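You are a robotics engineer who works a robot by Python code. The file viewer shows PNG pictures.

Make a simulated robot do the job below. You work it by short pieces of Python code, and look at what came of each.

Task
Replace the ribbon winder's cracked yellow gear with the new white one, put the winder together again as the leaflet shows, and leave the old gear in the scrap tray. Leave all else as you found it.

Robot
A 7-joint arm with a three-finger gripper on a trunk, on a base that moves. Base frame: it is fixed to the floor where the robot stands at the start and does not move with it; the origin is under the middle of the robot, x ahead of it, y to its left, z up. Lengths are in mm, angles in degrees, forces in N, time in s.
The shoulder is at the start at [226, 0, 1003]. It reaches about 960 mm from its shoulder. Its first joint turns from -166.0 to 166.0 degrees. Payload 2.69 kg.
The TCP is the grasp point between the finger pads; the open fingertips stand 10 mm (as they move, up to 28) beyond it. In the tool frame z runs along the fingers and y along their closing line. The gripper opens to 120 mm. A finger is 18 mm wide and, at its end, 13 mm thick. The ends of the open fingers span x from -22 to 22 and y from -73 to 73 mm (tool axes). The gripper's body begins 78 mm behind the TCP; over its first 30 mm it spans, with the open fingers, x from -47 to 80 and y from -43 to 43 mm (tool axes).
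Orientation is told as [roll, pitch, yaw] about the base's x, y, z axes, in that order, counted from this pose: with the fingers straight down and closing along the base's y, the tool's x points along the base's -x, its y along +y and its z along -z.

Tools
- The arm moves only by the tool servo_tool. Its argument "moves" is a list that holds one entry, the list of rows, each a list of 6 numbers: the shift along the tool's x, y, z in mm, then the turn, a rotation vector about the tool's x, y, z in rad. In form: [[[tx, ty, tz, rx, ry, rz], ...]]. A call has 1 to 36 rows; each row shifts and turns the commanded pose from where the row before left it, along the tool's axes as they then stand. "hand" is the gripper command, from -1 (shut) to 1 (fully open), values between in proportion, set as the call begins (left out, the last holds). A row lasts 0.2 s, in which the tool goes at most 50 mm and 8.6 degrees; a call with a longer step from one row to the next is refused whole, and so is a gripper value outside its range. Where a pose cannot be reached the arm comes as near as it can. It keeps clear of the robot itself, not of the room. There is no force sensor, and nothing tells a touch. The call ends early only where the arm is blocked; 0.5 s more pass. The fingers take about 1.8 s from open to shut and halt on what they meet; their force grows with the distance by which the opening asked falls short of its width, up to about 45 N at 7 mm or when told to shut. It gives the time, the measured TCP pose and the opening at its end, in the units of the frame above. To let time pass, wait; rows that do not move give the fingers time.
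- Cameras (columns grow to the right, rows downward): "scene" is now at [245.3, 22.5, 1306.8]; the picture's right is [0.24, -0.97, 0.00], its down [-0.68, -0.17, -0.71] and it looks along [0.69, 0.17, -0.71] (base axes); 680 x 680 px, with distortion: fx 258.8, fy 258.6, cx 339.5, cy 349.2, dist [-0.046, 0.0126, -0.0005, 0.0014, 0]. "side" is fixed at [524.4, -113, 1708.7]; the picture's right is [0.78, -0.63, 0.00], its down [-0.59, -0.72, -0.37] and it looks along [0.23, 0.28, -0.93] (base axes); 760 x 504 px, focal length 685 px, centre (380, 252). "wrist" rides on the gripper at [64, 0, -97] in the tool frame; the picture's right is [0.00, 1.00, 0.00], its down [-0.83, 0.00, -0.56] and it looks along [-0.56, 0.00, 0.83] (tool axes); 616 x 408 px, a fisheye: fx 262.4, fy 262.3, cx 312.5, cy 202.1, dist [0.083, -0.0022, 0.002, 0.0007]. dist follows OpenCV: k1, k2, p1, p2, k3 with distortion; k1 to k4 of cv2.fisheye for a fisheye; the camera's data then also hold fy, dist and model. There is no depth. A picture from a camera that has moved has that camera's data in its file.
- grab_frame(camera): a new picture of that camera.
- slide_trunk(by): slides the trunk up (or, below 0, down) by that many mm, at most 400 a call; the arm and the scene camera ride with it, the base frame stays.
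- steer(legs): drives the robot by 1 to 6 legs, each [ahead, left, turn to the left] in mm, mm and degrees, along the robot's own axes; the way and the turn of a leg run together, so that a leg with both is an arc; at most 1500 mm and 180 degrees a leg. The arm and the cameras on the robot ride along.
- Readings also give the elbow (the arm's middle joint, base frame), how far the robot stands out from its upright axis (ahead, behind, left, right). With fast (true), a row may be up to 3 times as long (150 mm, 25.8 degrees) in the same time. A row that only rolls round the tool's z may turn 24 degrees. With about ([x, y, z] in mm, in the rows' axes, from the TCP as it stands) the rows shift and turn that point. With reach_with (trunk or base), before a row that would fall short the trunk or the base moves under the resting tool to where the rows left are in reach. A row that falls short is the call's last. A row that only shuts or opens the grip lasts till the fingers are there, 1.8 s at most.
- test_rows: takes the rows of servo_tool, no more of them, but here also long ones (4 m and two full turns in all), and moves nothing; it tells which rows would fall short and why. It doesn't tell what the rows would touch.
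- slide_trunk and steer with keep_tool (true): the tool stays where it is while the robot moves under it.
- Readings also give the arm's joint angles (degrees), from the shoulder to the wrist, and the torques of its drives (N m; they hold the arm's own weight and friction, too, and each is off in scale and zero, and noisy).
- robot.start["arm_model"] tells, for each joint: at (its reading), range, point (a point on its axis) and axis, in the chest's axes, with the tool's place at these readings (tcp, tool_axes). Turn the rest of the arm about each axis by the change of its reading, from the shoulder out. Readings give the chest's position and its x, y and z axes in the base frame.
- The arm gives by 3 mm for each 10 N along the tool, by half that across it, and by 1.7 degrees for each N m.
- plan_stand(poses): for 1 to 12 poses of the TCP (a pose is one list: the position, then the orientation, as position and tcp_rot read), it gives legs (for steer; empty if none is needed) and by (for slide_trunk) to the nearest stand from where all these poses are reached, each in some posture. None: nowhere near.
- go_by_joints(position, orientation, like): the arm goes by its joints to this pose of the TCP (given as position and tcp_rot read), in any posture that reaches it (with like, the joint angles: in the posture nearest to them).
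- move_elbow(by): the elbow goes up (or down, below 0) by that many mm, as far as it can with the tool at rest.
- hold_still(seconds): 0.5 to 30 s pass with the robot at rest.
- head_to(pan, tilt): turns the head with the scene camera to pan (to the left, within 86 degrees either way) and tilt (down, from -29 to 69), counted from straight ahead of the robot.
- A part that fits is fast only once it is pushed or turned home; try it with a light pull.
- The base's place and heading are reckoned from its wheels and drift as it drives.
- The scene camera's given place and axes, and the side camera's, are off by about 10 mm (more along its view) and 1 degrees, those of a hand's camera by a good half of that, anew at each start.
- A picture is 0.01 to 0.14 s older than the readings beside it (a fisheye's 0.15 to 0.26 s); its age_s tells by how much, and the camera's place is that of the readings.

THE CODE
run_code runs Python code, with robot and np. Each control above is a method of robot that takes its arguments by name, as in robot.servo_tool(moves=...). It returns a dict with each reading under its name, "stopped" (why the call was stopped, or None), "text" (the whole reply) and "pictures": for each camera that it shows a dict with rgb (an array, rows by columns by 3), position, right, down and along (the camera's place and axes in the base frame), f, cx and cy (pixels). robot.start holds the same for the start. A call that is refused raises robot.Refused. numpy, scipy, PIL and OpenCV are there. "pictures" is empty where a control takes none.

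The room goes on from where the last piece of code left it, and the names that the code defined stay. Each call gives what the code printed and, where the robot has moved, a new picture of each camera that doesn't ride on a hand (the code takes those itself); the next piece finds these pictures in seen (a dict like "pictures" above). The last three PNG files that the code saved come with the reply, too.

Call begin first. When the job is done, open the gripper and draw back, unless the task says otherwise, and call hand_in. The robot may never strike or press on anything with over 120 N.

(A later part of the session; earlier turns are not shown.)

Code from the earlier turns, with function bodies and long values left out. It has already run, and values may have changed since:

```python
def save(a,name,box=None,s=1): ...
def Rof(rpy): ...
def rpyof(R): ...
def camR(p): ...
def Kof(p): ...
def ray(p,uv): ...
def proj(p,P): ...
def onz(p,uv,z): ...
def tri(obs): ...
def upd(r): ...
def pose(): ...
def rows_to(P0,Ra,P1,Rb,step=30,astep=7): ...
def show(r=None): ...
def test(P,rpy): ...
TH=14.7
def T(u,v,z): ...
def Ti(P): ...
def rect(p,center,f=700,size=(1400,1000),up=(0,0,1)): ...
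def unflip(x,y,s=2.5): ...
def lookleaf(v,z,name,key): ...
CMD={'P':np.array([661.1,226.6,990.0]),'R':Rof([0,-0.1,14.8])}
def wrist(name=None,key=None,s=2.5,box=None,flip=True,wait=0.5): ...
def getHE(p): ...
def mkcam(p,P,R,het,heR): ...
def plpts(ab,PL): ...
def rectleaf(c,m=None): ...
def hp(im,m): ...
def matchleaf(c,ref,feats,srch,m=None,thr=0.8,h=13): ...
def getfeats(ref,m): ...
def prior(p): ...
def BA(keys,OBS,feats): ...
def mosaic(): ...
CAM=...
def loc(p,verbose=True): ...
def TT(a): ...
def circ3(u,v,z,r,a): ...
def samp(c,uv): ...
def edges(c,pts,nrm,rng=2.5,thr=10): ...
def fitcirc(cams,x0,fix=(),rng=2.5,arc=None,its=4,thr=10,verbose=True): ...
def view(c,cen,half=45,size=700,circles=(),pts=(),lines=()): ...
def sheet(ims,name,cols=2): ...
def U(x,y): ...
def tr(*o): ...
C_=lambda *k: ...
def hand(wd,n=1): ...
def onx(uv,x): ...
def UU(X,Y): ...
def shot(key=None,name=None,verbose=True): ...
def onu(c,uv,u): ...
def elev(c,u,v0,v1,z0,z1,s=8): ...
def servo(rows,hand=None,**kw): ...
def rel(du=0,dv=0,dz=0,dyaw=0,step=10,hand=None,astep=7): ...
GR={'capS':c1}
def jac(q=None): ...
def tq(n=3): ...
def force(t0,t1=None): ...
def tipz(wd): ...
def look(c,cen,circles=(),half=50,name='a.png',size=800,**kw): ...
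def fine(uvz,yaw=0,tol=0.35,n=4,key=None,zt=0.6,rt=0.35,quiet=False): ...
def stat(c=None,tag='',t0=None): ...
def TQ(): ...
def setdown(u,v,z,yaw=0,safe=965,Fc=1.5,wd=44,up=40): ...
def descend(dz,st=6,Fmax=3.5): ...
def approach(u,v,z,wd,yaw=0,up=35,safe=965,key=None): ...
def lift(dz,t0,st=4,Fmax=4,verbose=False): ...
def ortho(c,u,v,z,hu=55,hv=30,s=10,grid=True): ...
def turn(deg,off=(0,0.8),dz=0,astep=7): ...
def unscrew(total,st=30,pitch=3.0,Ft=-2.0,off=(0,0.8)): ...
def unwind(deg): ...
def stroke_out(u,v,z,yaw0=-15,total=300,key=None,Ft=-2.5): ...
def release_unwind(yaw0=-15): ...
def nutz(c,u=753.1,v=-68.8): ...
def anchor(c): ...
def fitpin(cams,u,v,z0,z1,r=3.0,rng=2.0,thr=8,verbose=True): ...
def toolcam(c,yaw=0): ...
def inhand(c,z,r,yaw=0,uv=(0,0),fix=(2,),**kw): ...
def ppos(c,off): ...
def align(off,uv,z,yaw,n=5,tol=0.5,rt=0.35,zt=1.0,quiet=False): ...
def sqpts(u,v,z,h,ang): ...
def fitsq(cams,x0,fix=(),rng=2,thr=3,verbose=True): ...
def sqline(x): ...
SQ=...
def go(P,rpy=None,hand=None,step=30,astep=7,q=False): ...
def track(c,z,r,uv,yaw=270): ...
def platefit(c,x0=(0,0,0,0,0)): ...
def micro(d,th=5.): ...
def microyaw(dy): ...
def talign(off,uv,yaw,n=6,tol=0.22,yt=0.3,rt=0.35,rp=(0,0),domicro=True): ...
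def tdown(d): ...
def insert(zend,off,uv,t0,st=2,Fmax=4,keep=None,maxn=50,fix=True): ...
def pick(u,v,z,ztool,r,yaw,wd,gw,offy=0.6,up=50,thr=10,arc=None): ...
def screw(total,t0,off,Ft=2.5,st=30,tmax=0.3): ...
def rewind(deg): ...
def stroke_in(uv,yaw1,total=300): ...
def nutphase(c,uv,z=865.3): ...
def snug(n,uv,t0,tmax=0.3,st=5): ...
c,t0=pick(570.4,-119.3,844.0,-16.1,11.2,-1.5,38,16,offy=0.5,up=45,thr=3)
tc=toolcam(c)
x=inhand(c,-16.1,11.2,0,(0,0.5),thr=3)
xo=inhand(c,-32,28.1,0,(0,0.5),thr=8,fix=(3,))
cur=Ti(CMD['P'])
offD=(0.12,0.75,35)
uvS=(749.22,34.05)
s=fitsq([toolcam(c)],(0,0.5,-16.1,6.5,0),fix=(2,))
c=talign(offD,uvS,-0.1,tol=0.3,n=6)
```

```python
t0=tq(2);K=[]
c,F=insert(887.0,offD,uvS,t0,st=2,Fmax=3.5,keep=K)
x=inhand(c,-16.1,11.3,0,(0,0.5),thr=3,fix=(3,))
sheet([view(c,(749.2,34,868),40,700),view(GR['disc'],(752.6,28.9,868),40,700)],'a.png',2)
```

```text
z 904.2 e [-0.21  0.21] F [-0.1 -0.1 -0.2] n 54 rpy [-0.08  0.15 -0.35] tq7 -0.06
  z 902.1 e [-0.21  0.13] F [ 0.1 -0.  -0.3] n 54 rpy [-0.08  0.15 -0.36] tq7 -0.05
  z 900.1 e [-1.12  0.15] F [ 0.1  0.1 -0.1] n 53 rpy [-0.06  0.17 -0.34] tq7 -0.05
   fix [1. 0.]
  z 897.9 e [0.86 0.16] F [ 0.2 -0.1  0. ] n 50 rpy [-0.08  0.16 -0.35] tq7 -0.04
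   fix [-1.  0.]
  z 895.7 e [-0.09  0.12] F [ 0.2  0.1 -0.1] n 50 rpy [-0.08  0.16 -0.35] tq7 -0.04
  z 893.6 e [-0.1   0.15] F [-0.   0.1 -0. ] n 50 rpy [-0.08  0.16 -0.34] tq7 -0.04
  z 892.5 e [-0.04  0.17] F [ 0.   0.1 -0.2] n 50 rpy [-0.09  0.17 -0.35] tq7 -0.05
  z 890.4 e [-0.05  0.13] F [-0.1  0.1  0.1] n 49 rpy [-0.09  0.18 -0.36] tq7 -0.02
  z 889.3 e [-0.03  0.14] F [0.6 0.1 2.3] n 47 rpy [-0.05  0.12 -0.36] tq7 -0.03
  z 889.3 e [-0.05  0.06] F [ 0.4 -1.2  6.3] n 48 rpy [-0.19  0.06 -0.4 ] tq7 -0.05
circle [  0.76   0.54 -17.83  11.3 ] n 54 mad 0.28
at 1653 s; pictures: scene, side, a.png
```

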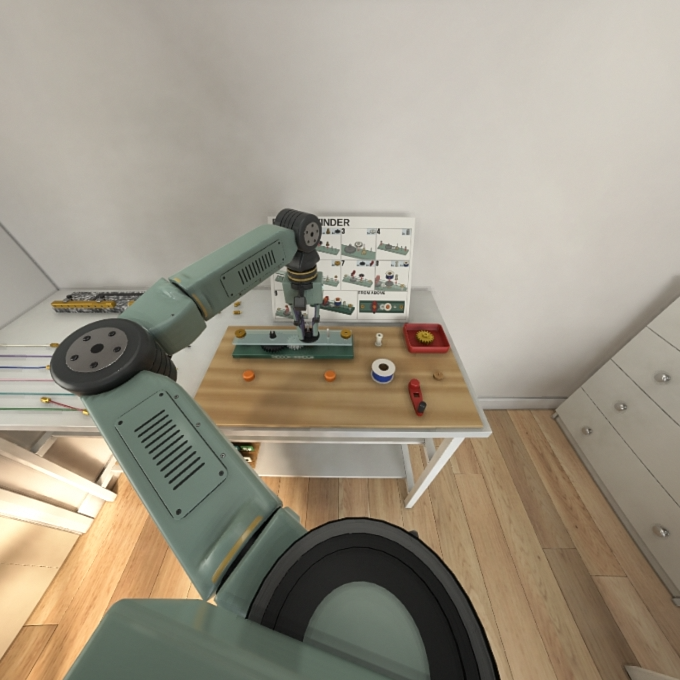

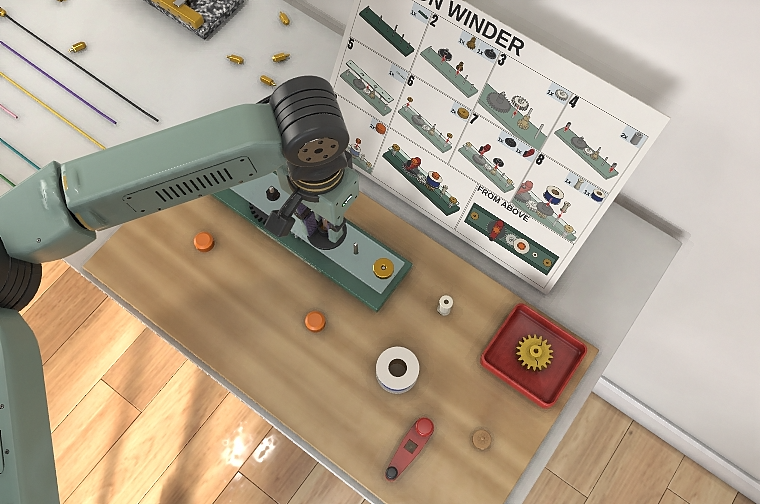

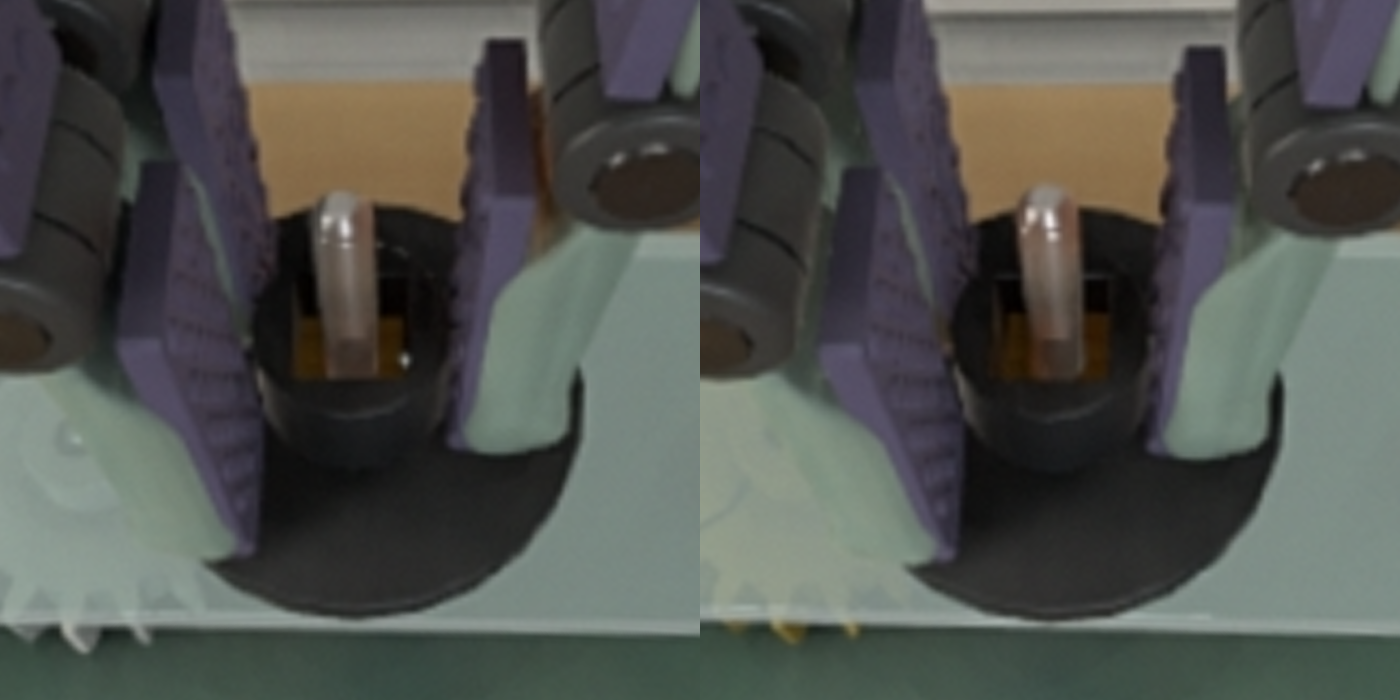

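```python
tdown(-2);hand(38,2);lift(16,tq(1),4)
c=shot('dset')
cur=Ti(CMD['P']);go(T(cur[0],cur[1],945),q=True,step=20)
c=shot('dset2')
x=fitcirc(C_('dset','dset2'),(749.2,34,873,11.25),thr=3)
go(T(598,-224,945),[0,0,TH],q=True);hand(42);shot('f0')
go(T(598,-224,900),q=True,step=18);shot('f1')
xk=fitsq(C_('f0','f1'),(588.2,-224.3,819.8,6.5,-1.2),fix=(2,),rng=3)
sheet([view(CAM['f0'],(585,-224,820),60,800,lines=[sqline(xk)]),view(CAM['f1'],(585,-224,820),60,800,lines=[sqline(xk)])],'a.png',2)
c=GR['crank'];print(Ti(c['P']),rpyof(c['R'])-[0,0,TH],c['width'])
s=fitsq([toolcam(c)],(-10.2,0.4,-20,6.5,0),fix=(2,))
sheet([view(toolcam(c),(-10,0,-18),45,800,lines=[sqline(s)])],'b.png',1)
```

```text
loc n 58 rms 0.09 tcp [749.77  32.86 904.21] rpy [-0.07  0.14 -0.35] -cmd [1.06 2.44 0.21]
loc n 75 rms 0.05 tcp [750.61  33.03 946.02] rpy [-0.08  0.15 -0.39] -cmd [1.9  2.61 1.02]
circle [749.71  34.03 872.39  11.39] n 127 mad 0.39
loc n 32 rms 0.07 tcp [ 598.79 -220.41  944.83] rpy [ 0.06  0.19 -0.44] -cmd [ 0.79  3.59 -0.17]
loc n 16 rms 0.07 tcp [ 598.26 -220.27  899.4 ] rpy [ 0.07  0.2  -0.38] -cmd [ 0.26  3.73 -0.6 ]
square [ 588.17 -222.61  819.8     6.31   -1.26] n 71 mad 0.11
[764.15 122.65 884.5 ] [-0.03  0.03 -0.89] 26.1
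square [-11.05   0.34 -20.     6.36   0.8 ] n 30 mad 0.10
at 1665 s; pictures: scene, side, a.png, b.png
```

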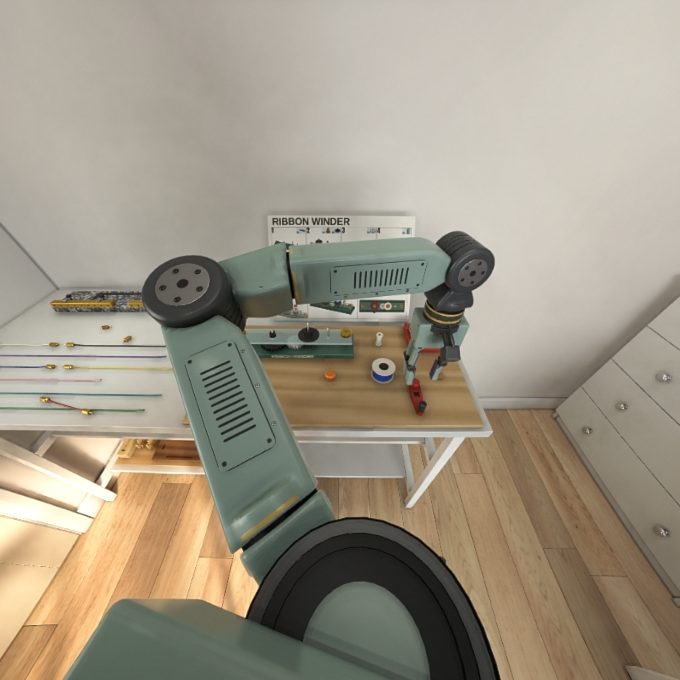

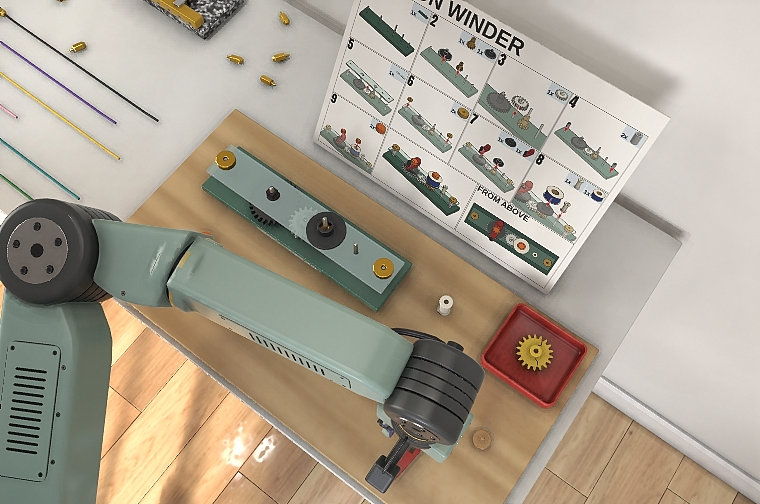

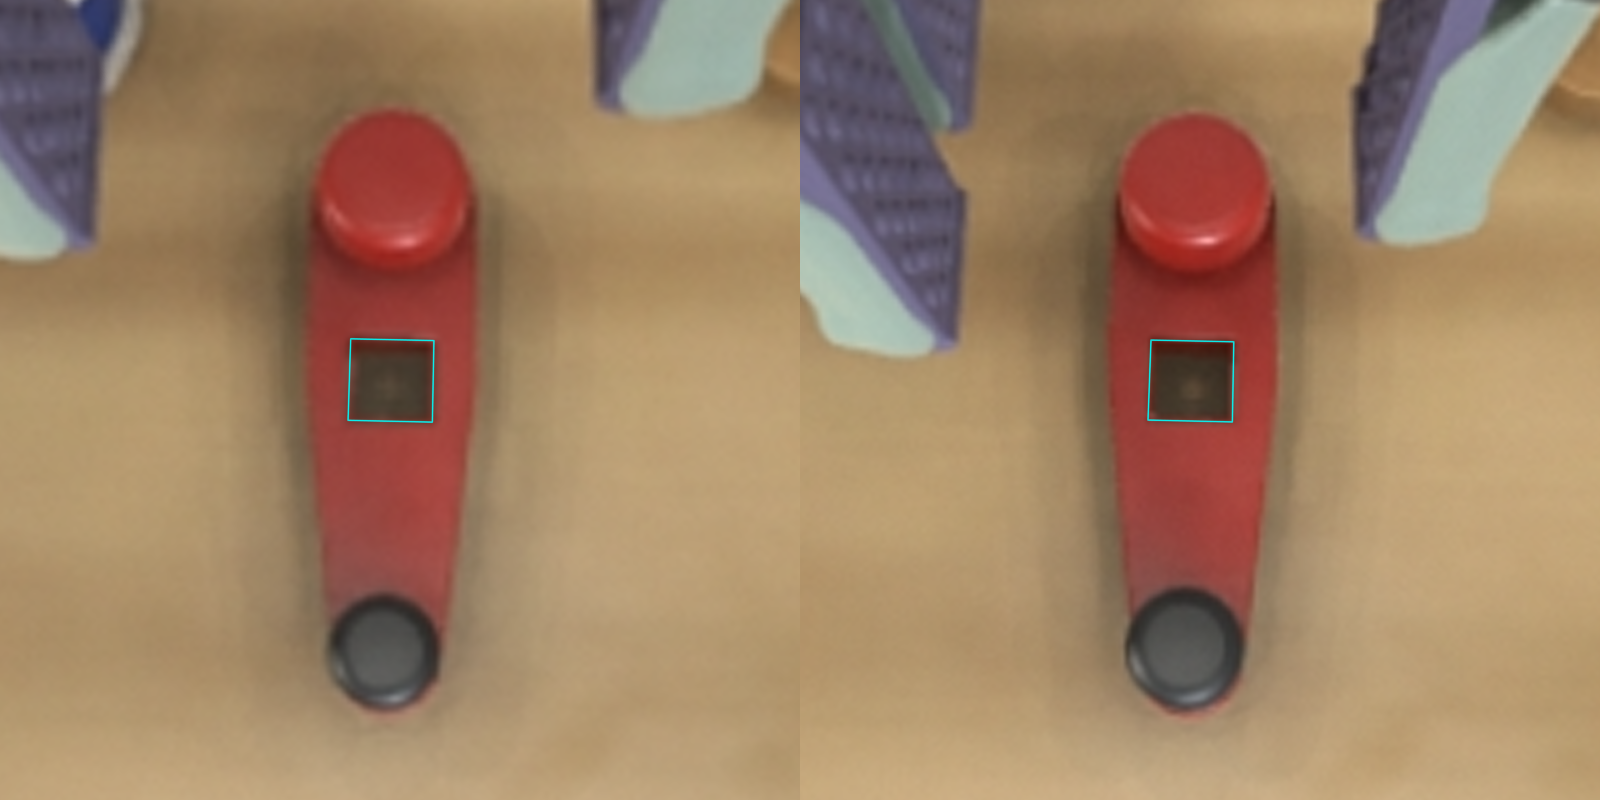

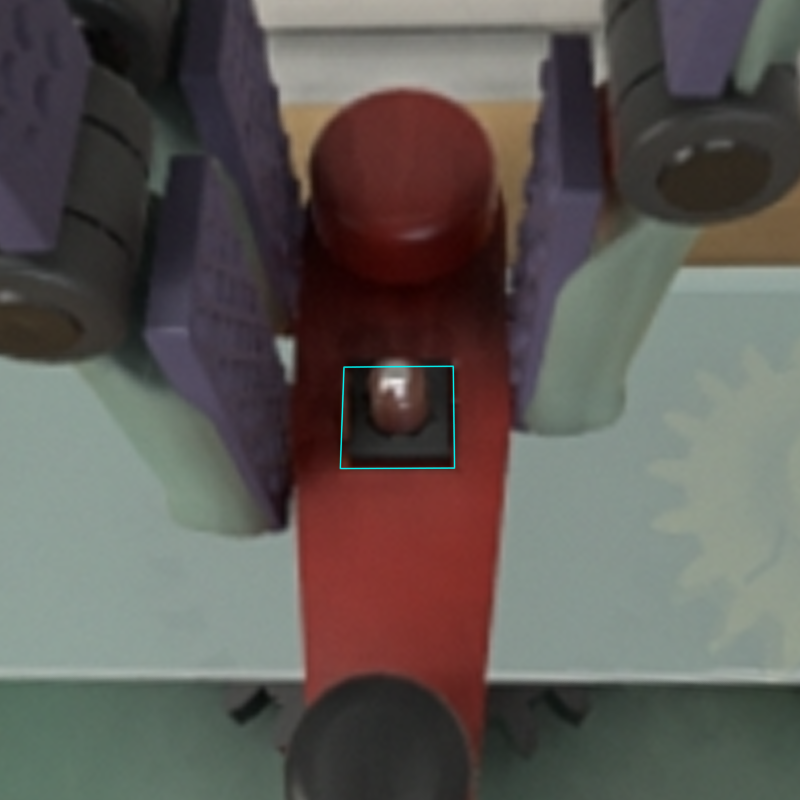

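```python
go(T(555,-224,900),q=True,step=18);shot('f2')
go(T(630,-224,900),q=True,step=18);shot('f3')
xk=fitsq(C_('f0','f1','f2','f3'),(588.6,-222.6,818.5,6.35,-1.26),rng=3)
xw=fitcirc(C_('f0','f1','f2','f3'),(548,-223,845,7),rng=4,thr=4)
sheet([view(CAM[k],(588,-223,820),25,500,lines=[sqline(xk)]) for k in('f1','f2','f3')],'a.png',3)
```

```text
loc n 14 rms 0.09 tcp [ 555.26 -222.54  899.67] rpy [ 0.11  0.18 -0.15] -cmd [ 0.26  1.46 -0.33]
loc n 22 rms 0.04 tcp [ 631.05 -220.62  899.6 ] rpy [ 0.01  0.22 -0.42] -cmd [ 1.05  3.38 -0.4 ]
square [ 588.57 -222.29  817.95    6.51   -3.3 ] n 123 mad 0.24
circle [ 546.69 -222.19  843.3     7.38] n 204 mad 0.25
at 1669 s; pictures: scene, side, a.png
```

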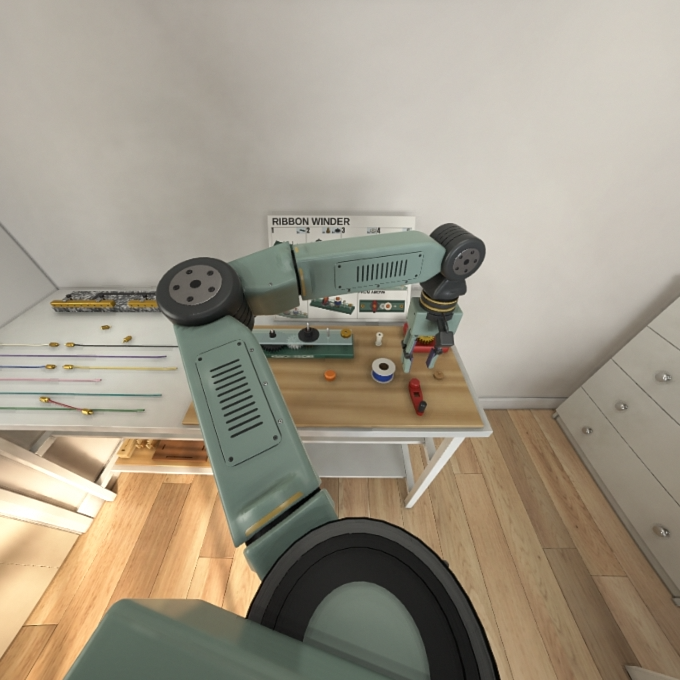

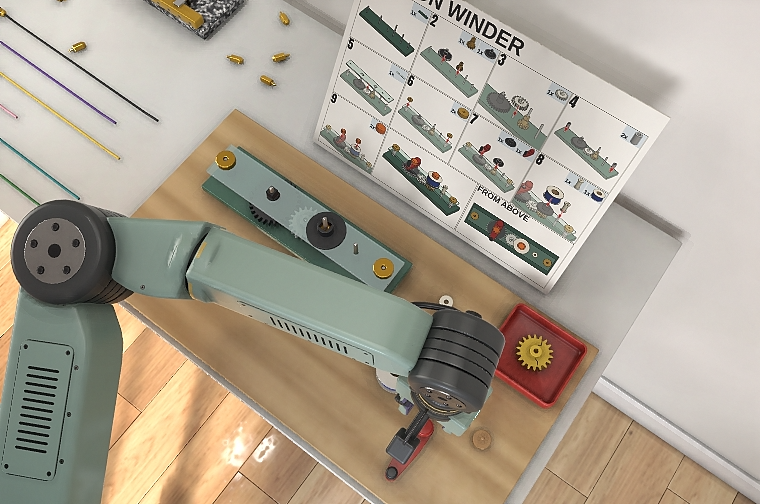

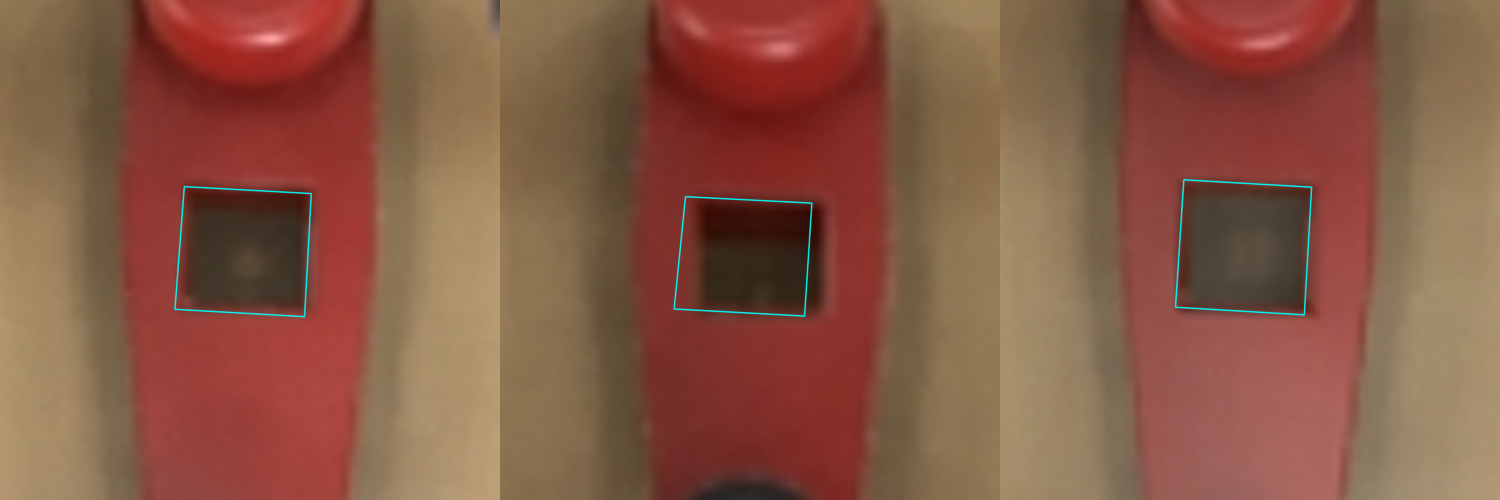

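```python
tg=np.array([598.8,-223.2,840.6])
go(T(598,-226,900),[0,0,TH-1.0],q=True,step=18)
fine(tg+[0,0,50],-1.25,tol=0.6,zt=0.6,n=4,quiet=True)
descend(44);
for k in range(2):
    for i in range(4):
        c=shot(verbose=False);zt_=818-Ti(c['P'])[2]
        s=fitsq([toolcam(c)],(-10.2,0.4,zt_,6.4,0),fix=(2,),rng=4);d=s[:2]-[-10.2,0.4];m=np.where(np.abs(d)>0.6,np.round(d),0)
        if not m.any() or np.abs(d).max()>5:break
        servo([[-m[0],m[1],0,0,0,0]])
    if k==0:descend(6,st=2,Fmax=2.5)
stat(c)
sheet([view(toolcam(c),(-10,0,-18),55,800,lines=[sqline(s)])],'a.png',1)
```

```text
fine 2 n 16 e [ 0.44 -0.13 -0.03] rot [ 0.01 -0.2  -0.06] cmd [ 597.86 -227.37  890.91]
square [-10.25   0.71 -29.42   6.57   0.58] n 34 mad 0.15
square [-10.32   0.87 -23.68   6.48  -0.42] n 36 mad 0.20
 n 0 true [ 597.68 -225.66  841.68] t-c [-0.18  1.71  0.77] rpy [ 0.03  0.1  -1.04] w 41.9 F
at 1680 s; pictures: scene, side, a.png
```

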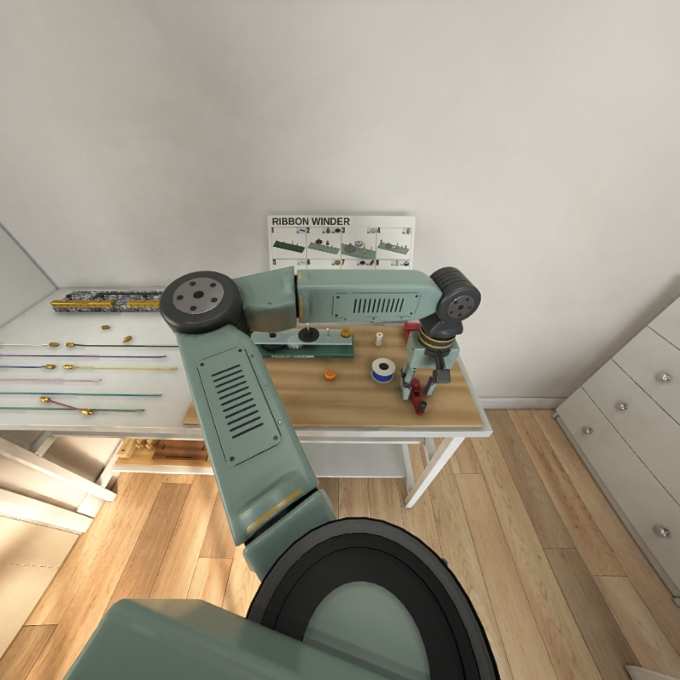

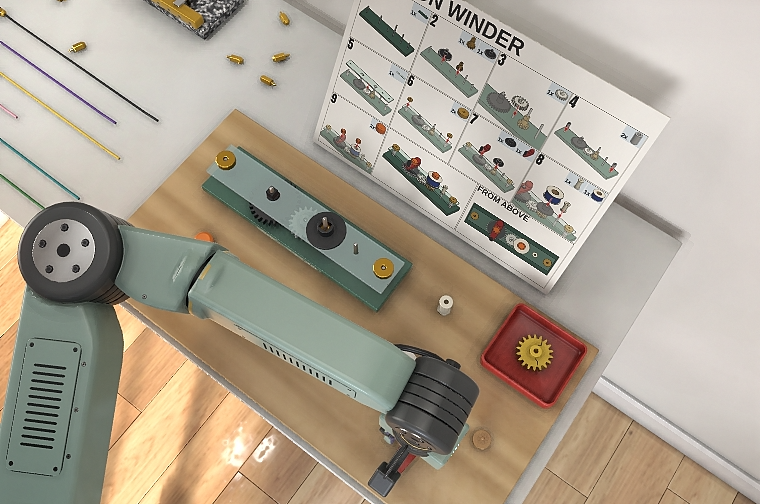

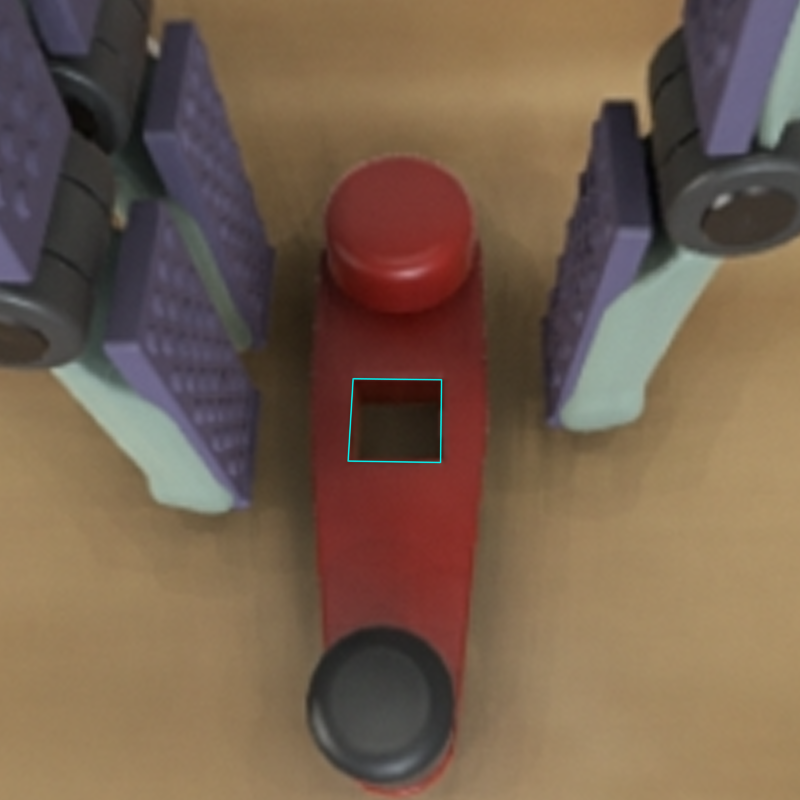

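```python
t0=tq(2);tdown(1);print(force(t0,tq(1)),Ti(pose()[0]))
hand(20,2);c=stat(tag='grip',t0=t0)
lift(12,t0,4)
c=shot('kh');tc=toolcam(c)
s=fitsq([tc],(-10.2,0.4,-22.3,6.4,0),fix=(2,),rng=3)
w=inhand(c,3,7.4,0,(-51,0),rng=4,thr=4,fix=(3,))
w0=inhand(GR['crank'],3,7.4,0,(-51,0),rng=4,thr=4,fix=(3,))
sheet([view(tc,(-10,0,-18),55,800,lines=[sqline(s)],circles=[w]),view(toolcam(GR['crank']),(-10,0,-18),55,800,lines=[sqline(s)],circles=[w])],'a.png',2)
```

```text
[ 0.02 -0.09 -0.01] [ 597.07 -223.32  842.2 ]
grip n 0 true [ 597.56 -226.03  840.55] t-c [-0.3   1.34  0.64] rpy [ 0.04  0.11 -1.03] w 26.1 F [-0.11 -0.14 -0.12]
loc n 0 rms 0.00 tcp [ 597.6  -225.58  852.83] rpy [ 0.04  0.09 -1.03] -cmd [-0.27  1.79  0.92]
square [-10.53   0.16 -22.3    6.48   0.27] n 35 mad 0.03
circle [-51.7    0.25   1.     7.4 ] n 71 mad 0.12
circle [-51.93   0.08   2.35   7.4 ] n 71 mad 0.26
at 1687 s; pictures: scene, side, a.png
```

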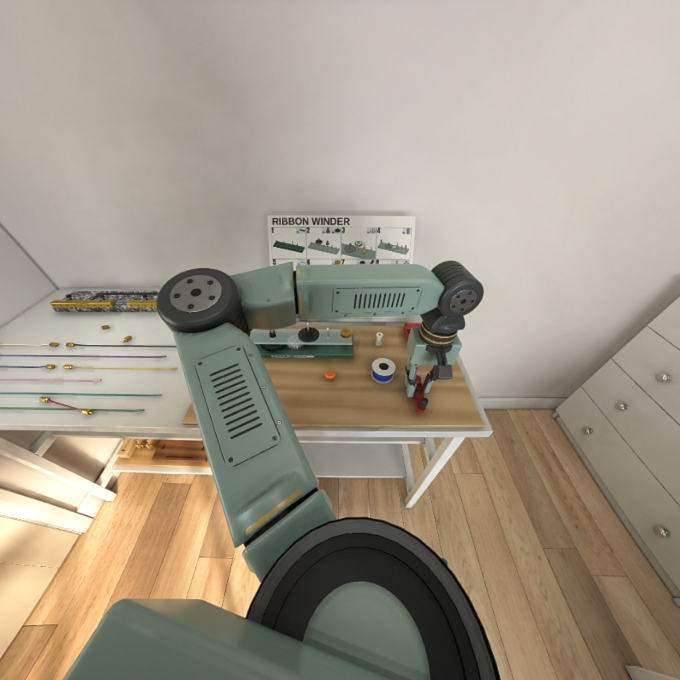

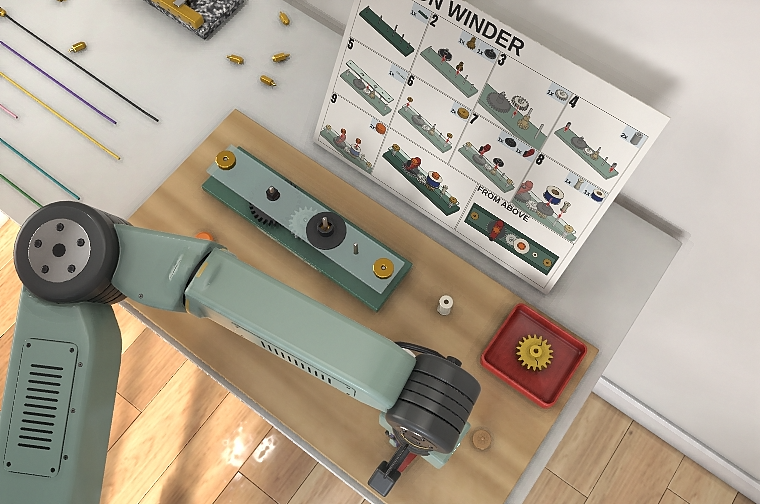

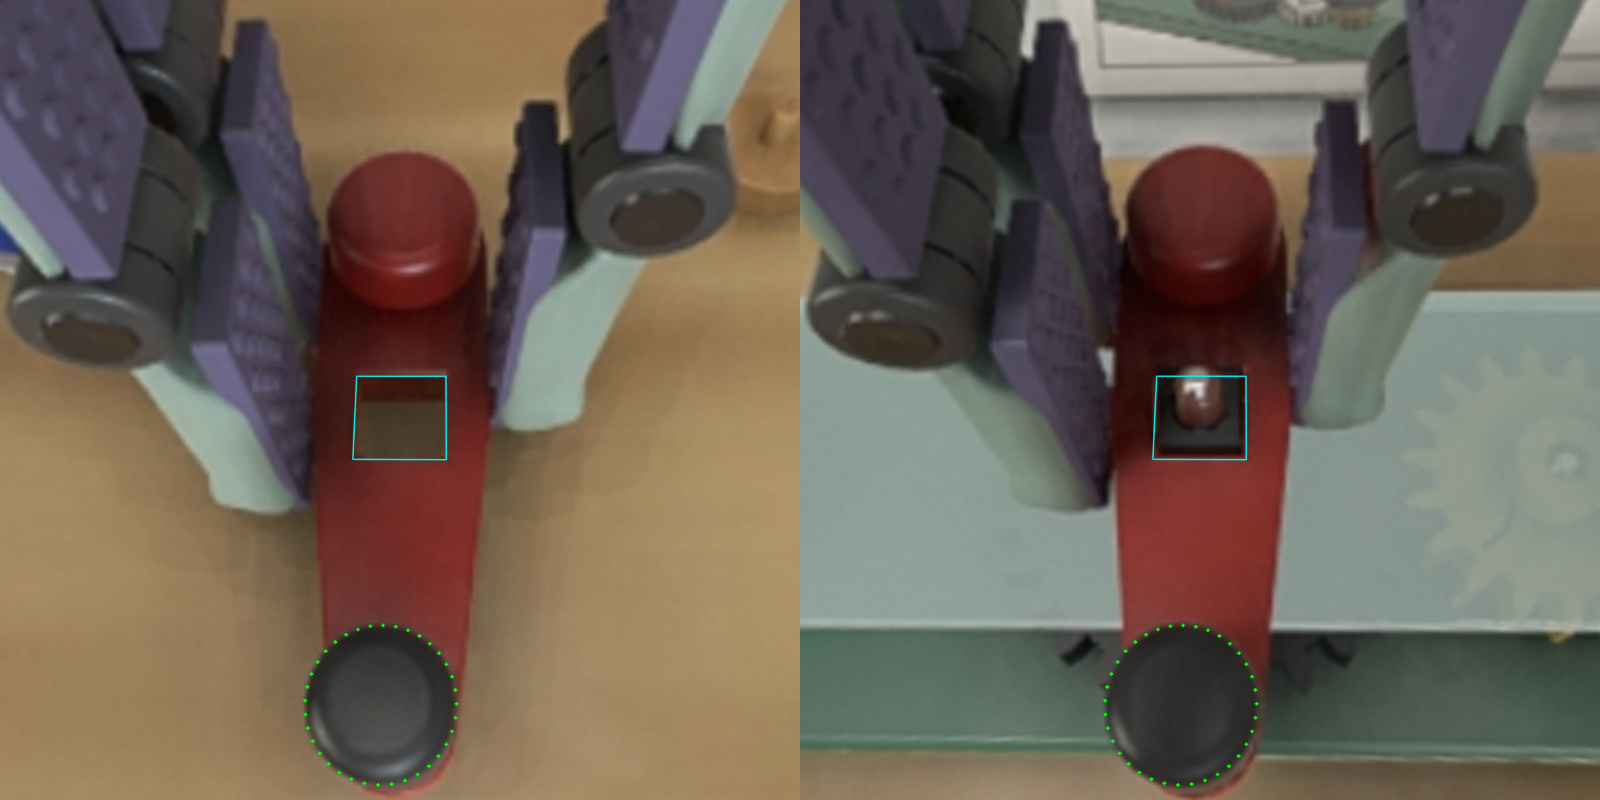

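```python
cur=Ti(CMD['P']);go(T(cur[0],cur[1],950),q=True,step=20)
go(T(755,-25,950),[0,0,TH+0.5],q=True,step=25);shot('h0')
go(T(755,85,945),q=True,step=25);shot('h1')
go(T(785,128,945),q=True,step=25);shot('h2')
go(T(755,175,935),q=True,step=25);shot('h3')
print('S');xs=fitpin(C_('h1','h3'),749.3,34.07,878,890)
print('r');xr=fitpin(C_('h1','h2'),749.26,-17,858,876)
sheet([view(CAM[k],(749.7,128.8,865),25,450,lines=[sqline(SQ['C'])]) for k in('h0','h1','h2','h3')],'a.png',4)
sheet([CAM[k]['rgb'][::-1,::-1] for k in('h0','h1','h2','h3')],'b.png',2)
```

```text
loc n 61 rms 0.06 tcp [756.07 -22.19 950.66] rpy [0.11 0.01 0.28] -cmd [1.07 2.81 0.66]
loc n 93 rms 0.07 tcp [757.15  86.71 945.28] rpy [0.07 0.04 0.26] -cmd [2.15 1.71 0.28]
loc n 90 rms 0.05 tcp [785.83 129.19 946.08] rpy [0.09 0.05 0.26] -cmd [0.83 1.19 1.08]
loc n 79 rms 0.05 tcp [755.55 178.05 936.36] rpy [0.06 0.09 0.25] -cmd [0.55 3.05 1.36]
S
pin [749.47  34.06   3.03] n 40 mad 0.12
r
pin [749.54 -17.27   2.88] n 39 mad 0.11
at 1696 s; pictures: scene, side, a.png, b.png
```

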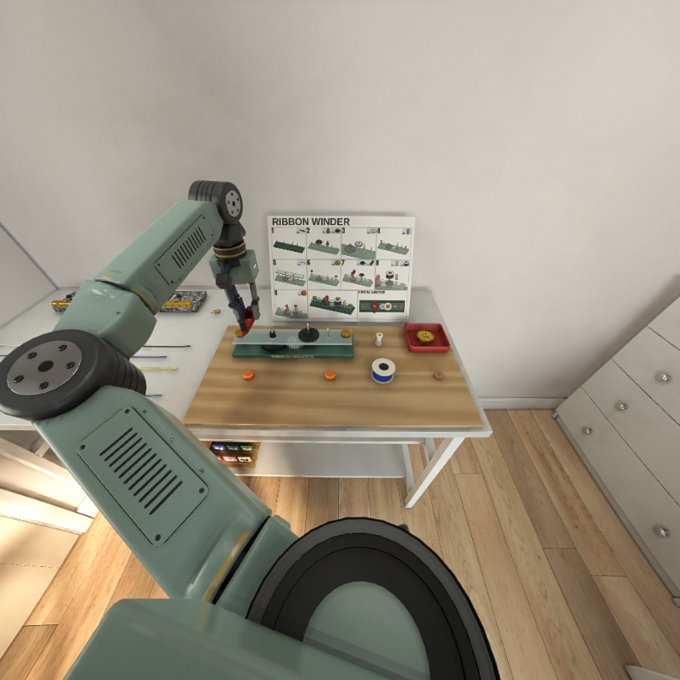

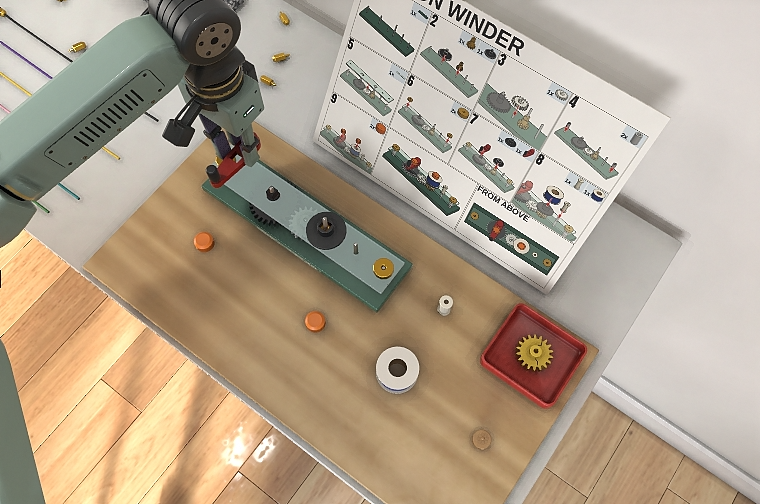

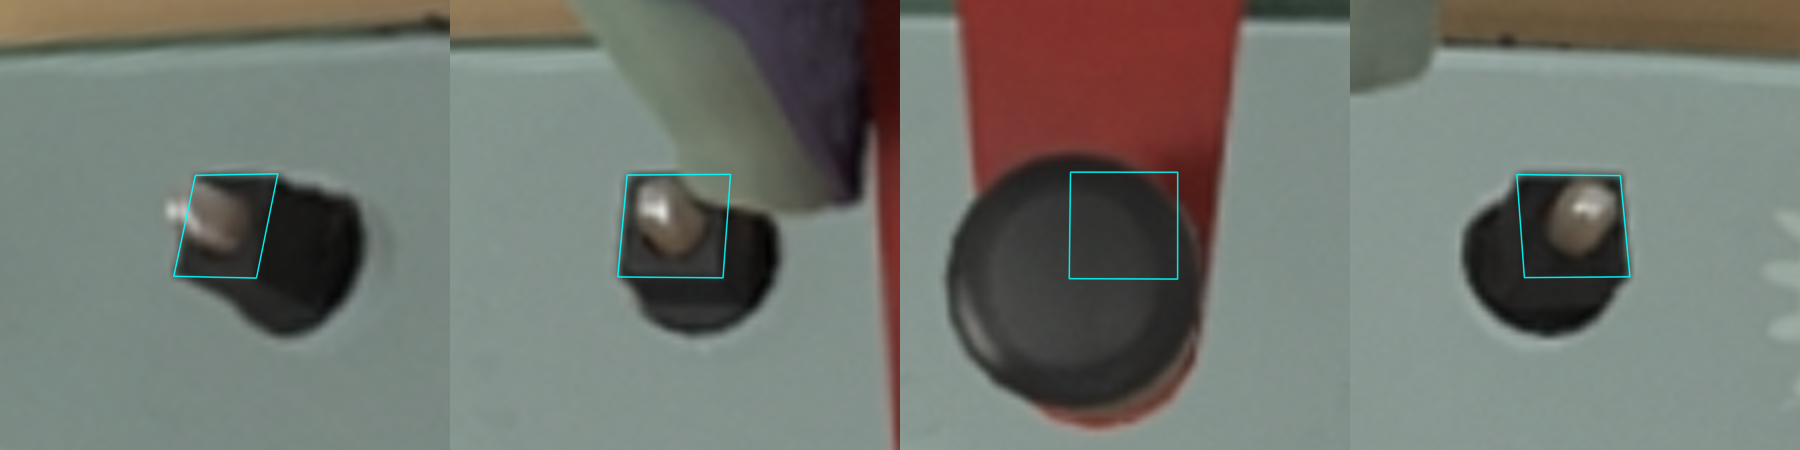

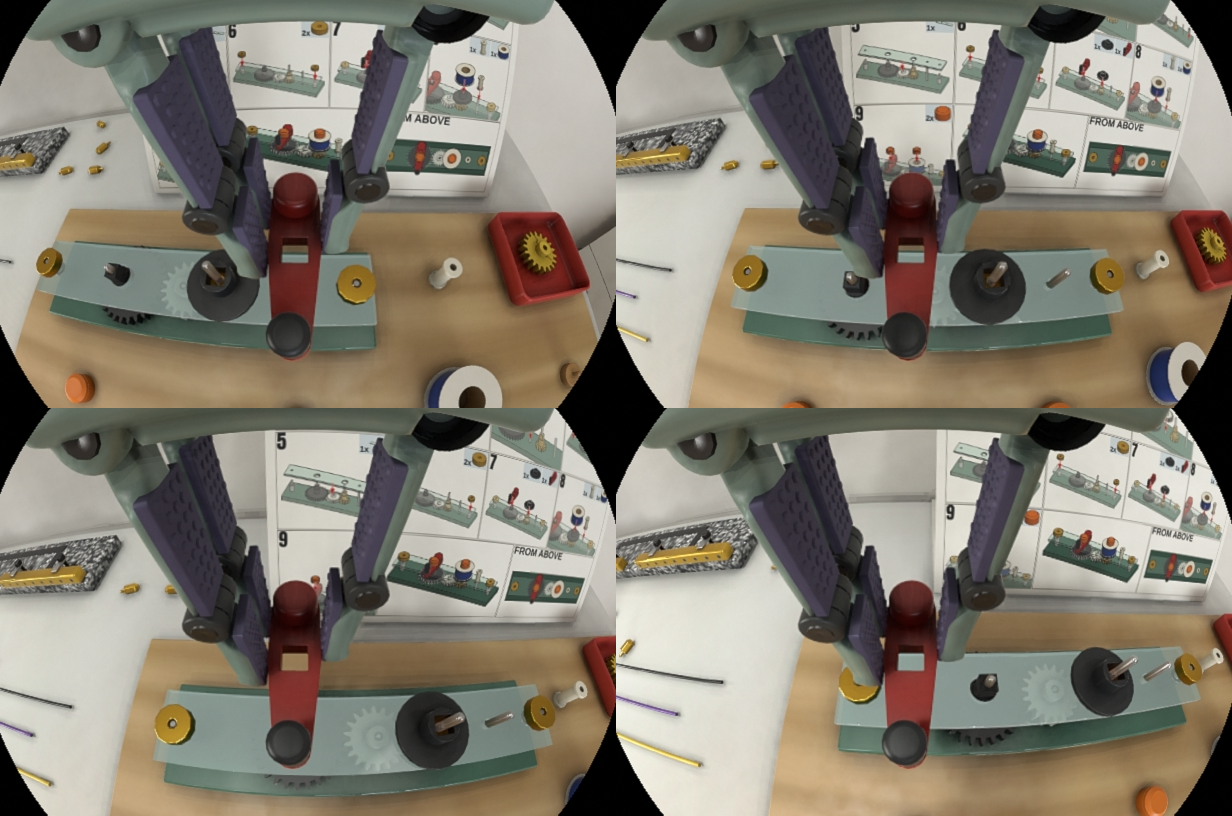

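```python
offK=(10.45,0.25,30);uvC=(749.75,128.85)
go(T(759,126.5,936),q=True,step=20);go(T(759,126.5,910),q=True,step=10)
c=talign(offK,uvC,0.5,tol=0.28,n=10)
s=fitsq([toolcam(c)],(-10.5,0.2,-22.3,6.4,0),fix=(2,),rng=3)
look(c,(749.7,128.8,875),half=40,name='a.png')
```

```text
talign 0 n 61 e [ 0.63 -1.08] rot(tool) [ 0.07 -0.06 -0.23] z 910.3
 talign 1 n 62 e [-0.41 -0.08] rot(tool) [ 0.08 -0.07 -0.23] z 910.2
 talign 2 n 63 e [-0.24  0.5 ] rot(tool) [ 0.08 -0.03 -0.27] z 910.9
 talign 3 n 63 e [0.12 0.59] rot(tool) [ 0.1  -0.12 -0.3 ] z 911.1
 talign 4 n 61 e [ 0.11 -1.03] rot(tool) [ 0.11 -0.27 -0.2 ] z 910.9
 talign 5 n 62 e [ 0.16 -0.01] rot(tool) [ 0.1  -0.28 -0.2 ] z 910.7
square [-10.78  -0.27 -22.3    6.07   1.62] n 27 mad 0.12
at 1708 s; pictures: scene, side, a.png
```

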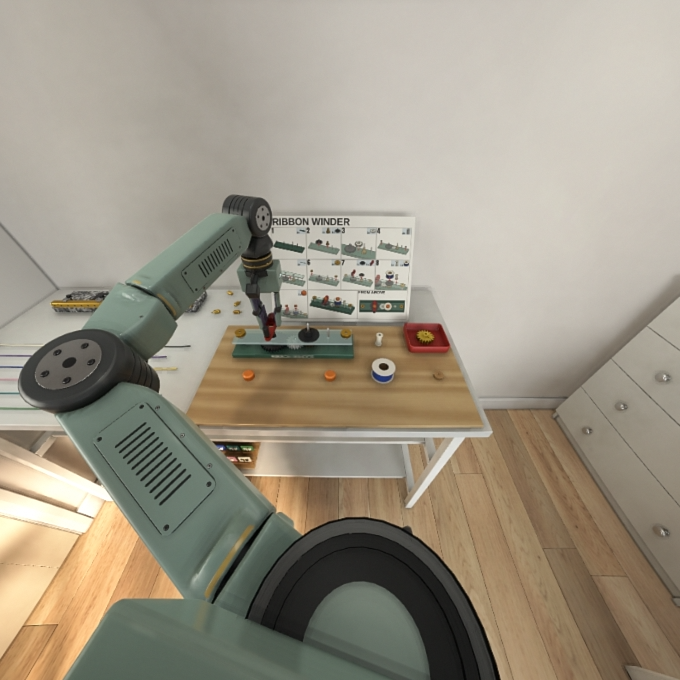

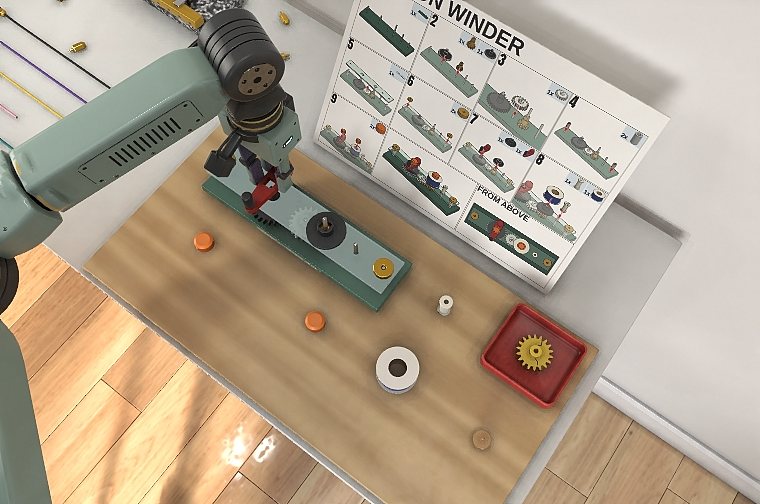

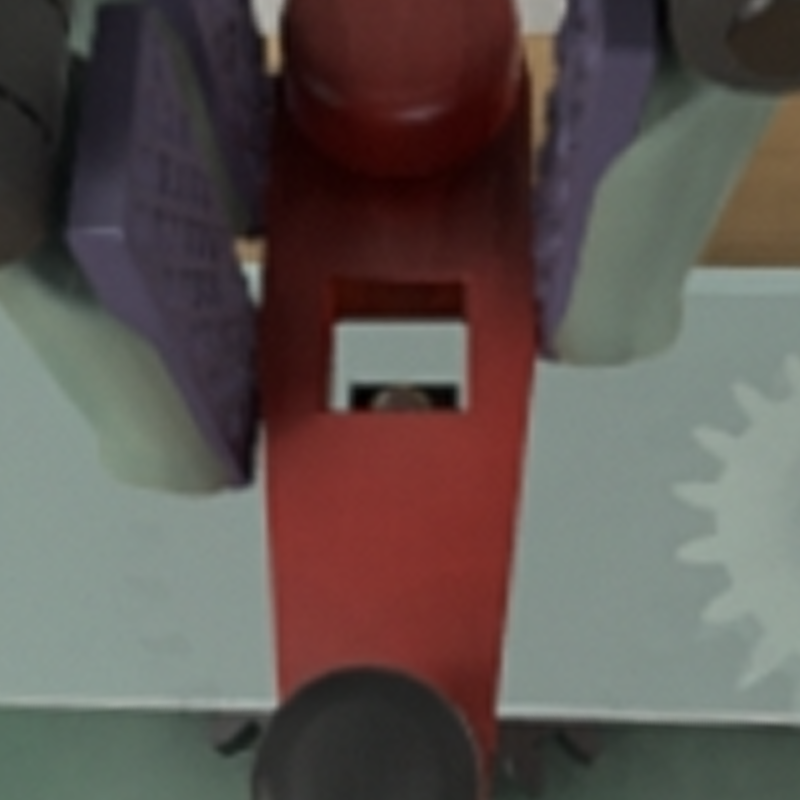

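```python
t0=tq(2);K=[]
c,F=insert(900.5,offK,uvC,t0,st=4,Fmax=3,keep=K)
c,F=insert(883.0,offK,uvC,t0,st=2,Fmax=3,keep=K)
sheet([view(c,(749.7,128.8,865),45,700),view(GR['crank'],(753.9,122.8,865),45,700)],'a.png',2)
```

```text
z 906.9 e [-0.05  0.06] F [-0.   0.1  0.3] n 59 rpy [0.09 0.27 0.29] tq7 -0.04
  z 903.5 e [-0.    0.16] F [ 0.2 -0.  -0.5] n 60 rpy [0.08 0.26 0.3 ] tq7 -0.04
  z 899.3 e [-0.07  0.15] F [ 0.   0.1 -0.4] n 58 rpy [0.08 0.29 0.3 ] tq7 -0.04
  z 898.2 e [0.73 0.59] F [-0.1  0.2 -0.2] n 57 rpy [0.1  0.27 0.32] tq7 0.0
   fix [-1.  0.]
  z 896.1 e [-0.48 -0.49] F [-0.   0.2 -0.2] n 56 rpy [0.09 0.29 0.3 ] tq7 -0.06
  z 894.6 e [-0.22 -0.04] F [-0.4 -0.2 -0.3] n 56 rpy [0.07 0.31 0.31] tq7 -0.05
  z 892.0 e [-0.2   0.75] F [ 0.1  0.4 -0.2] n 53 rpy [0.12 0.3  0.31] tq7 -0.04
   fix [0. 1.]
  z 890.5 e [-0.2  -0.66] F [-0.  -0.  -0.2] n 52 rpy [0.08 0.27 0.31] tq7 -0.04
  z 887.8 e [-0.2  -0.67] F [-0.3  0.1 -0.4] n 48 rpy [0.08 0.27 0.32] tq7 -0.03
  z 887.0 e [-0.25 -0.66] F [-2.3  0.1  0.5] n 48 rpy [0.1  0.43 0.29] tq7 -0.04
  z 886.0 e [-0.21 -0.52] F [-0.3  0.1  3.4] n 48 rpy [0.05 0.22 0.32] tq7 -0.05
at 1722 s; pictures: scene, side, a.png
```

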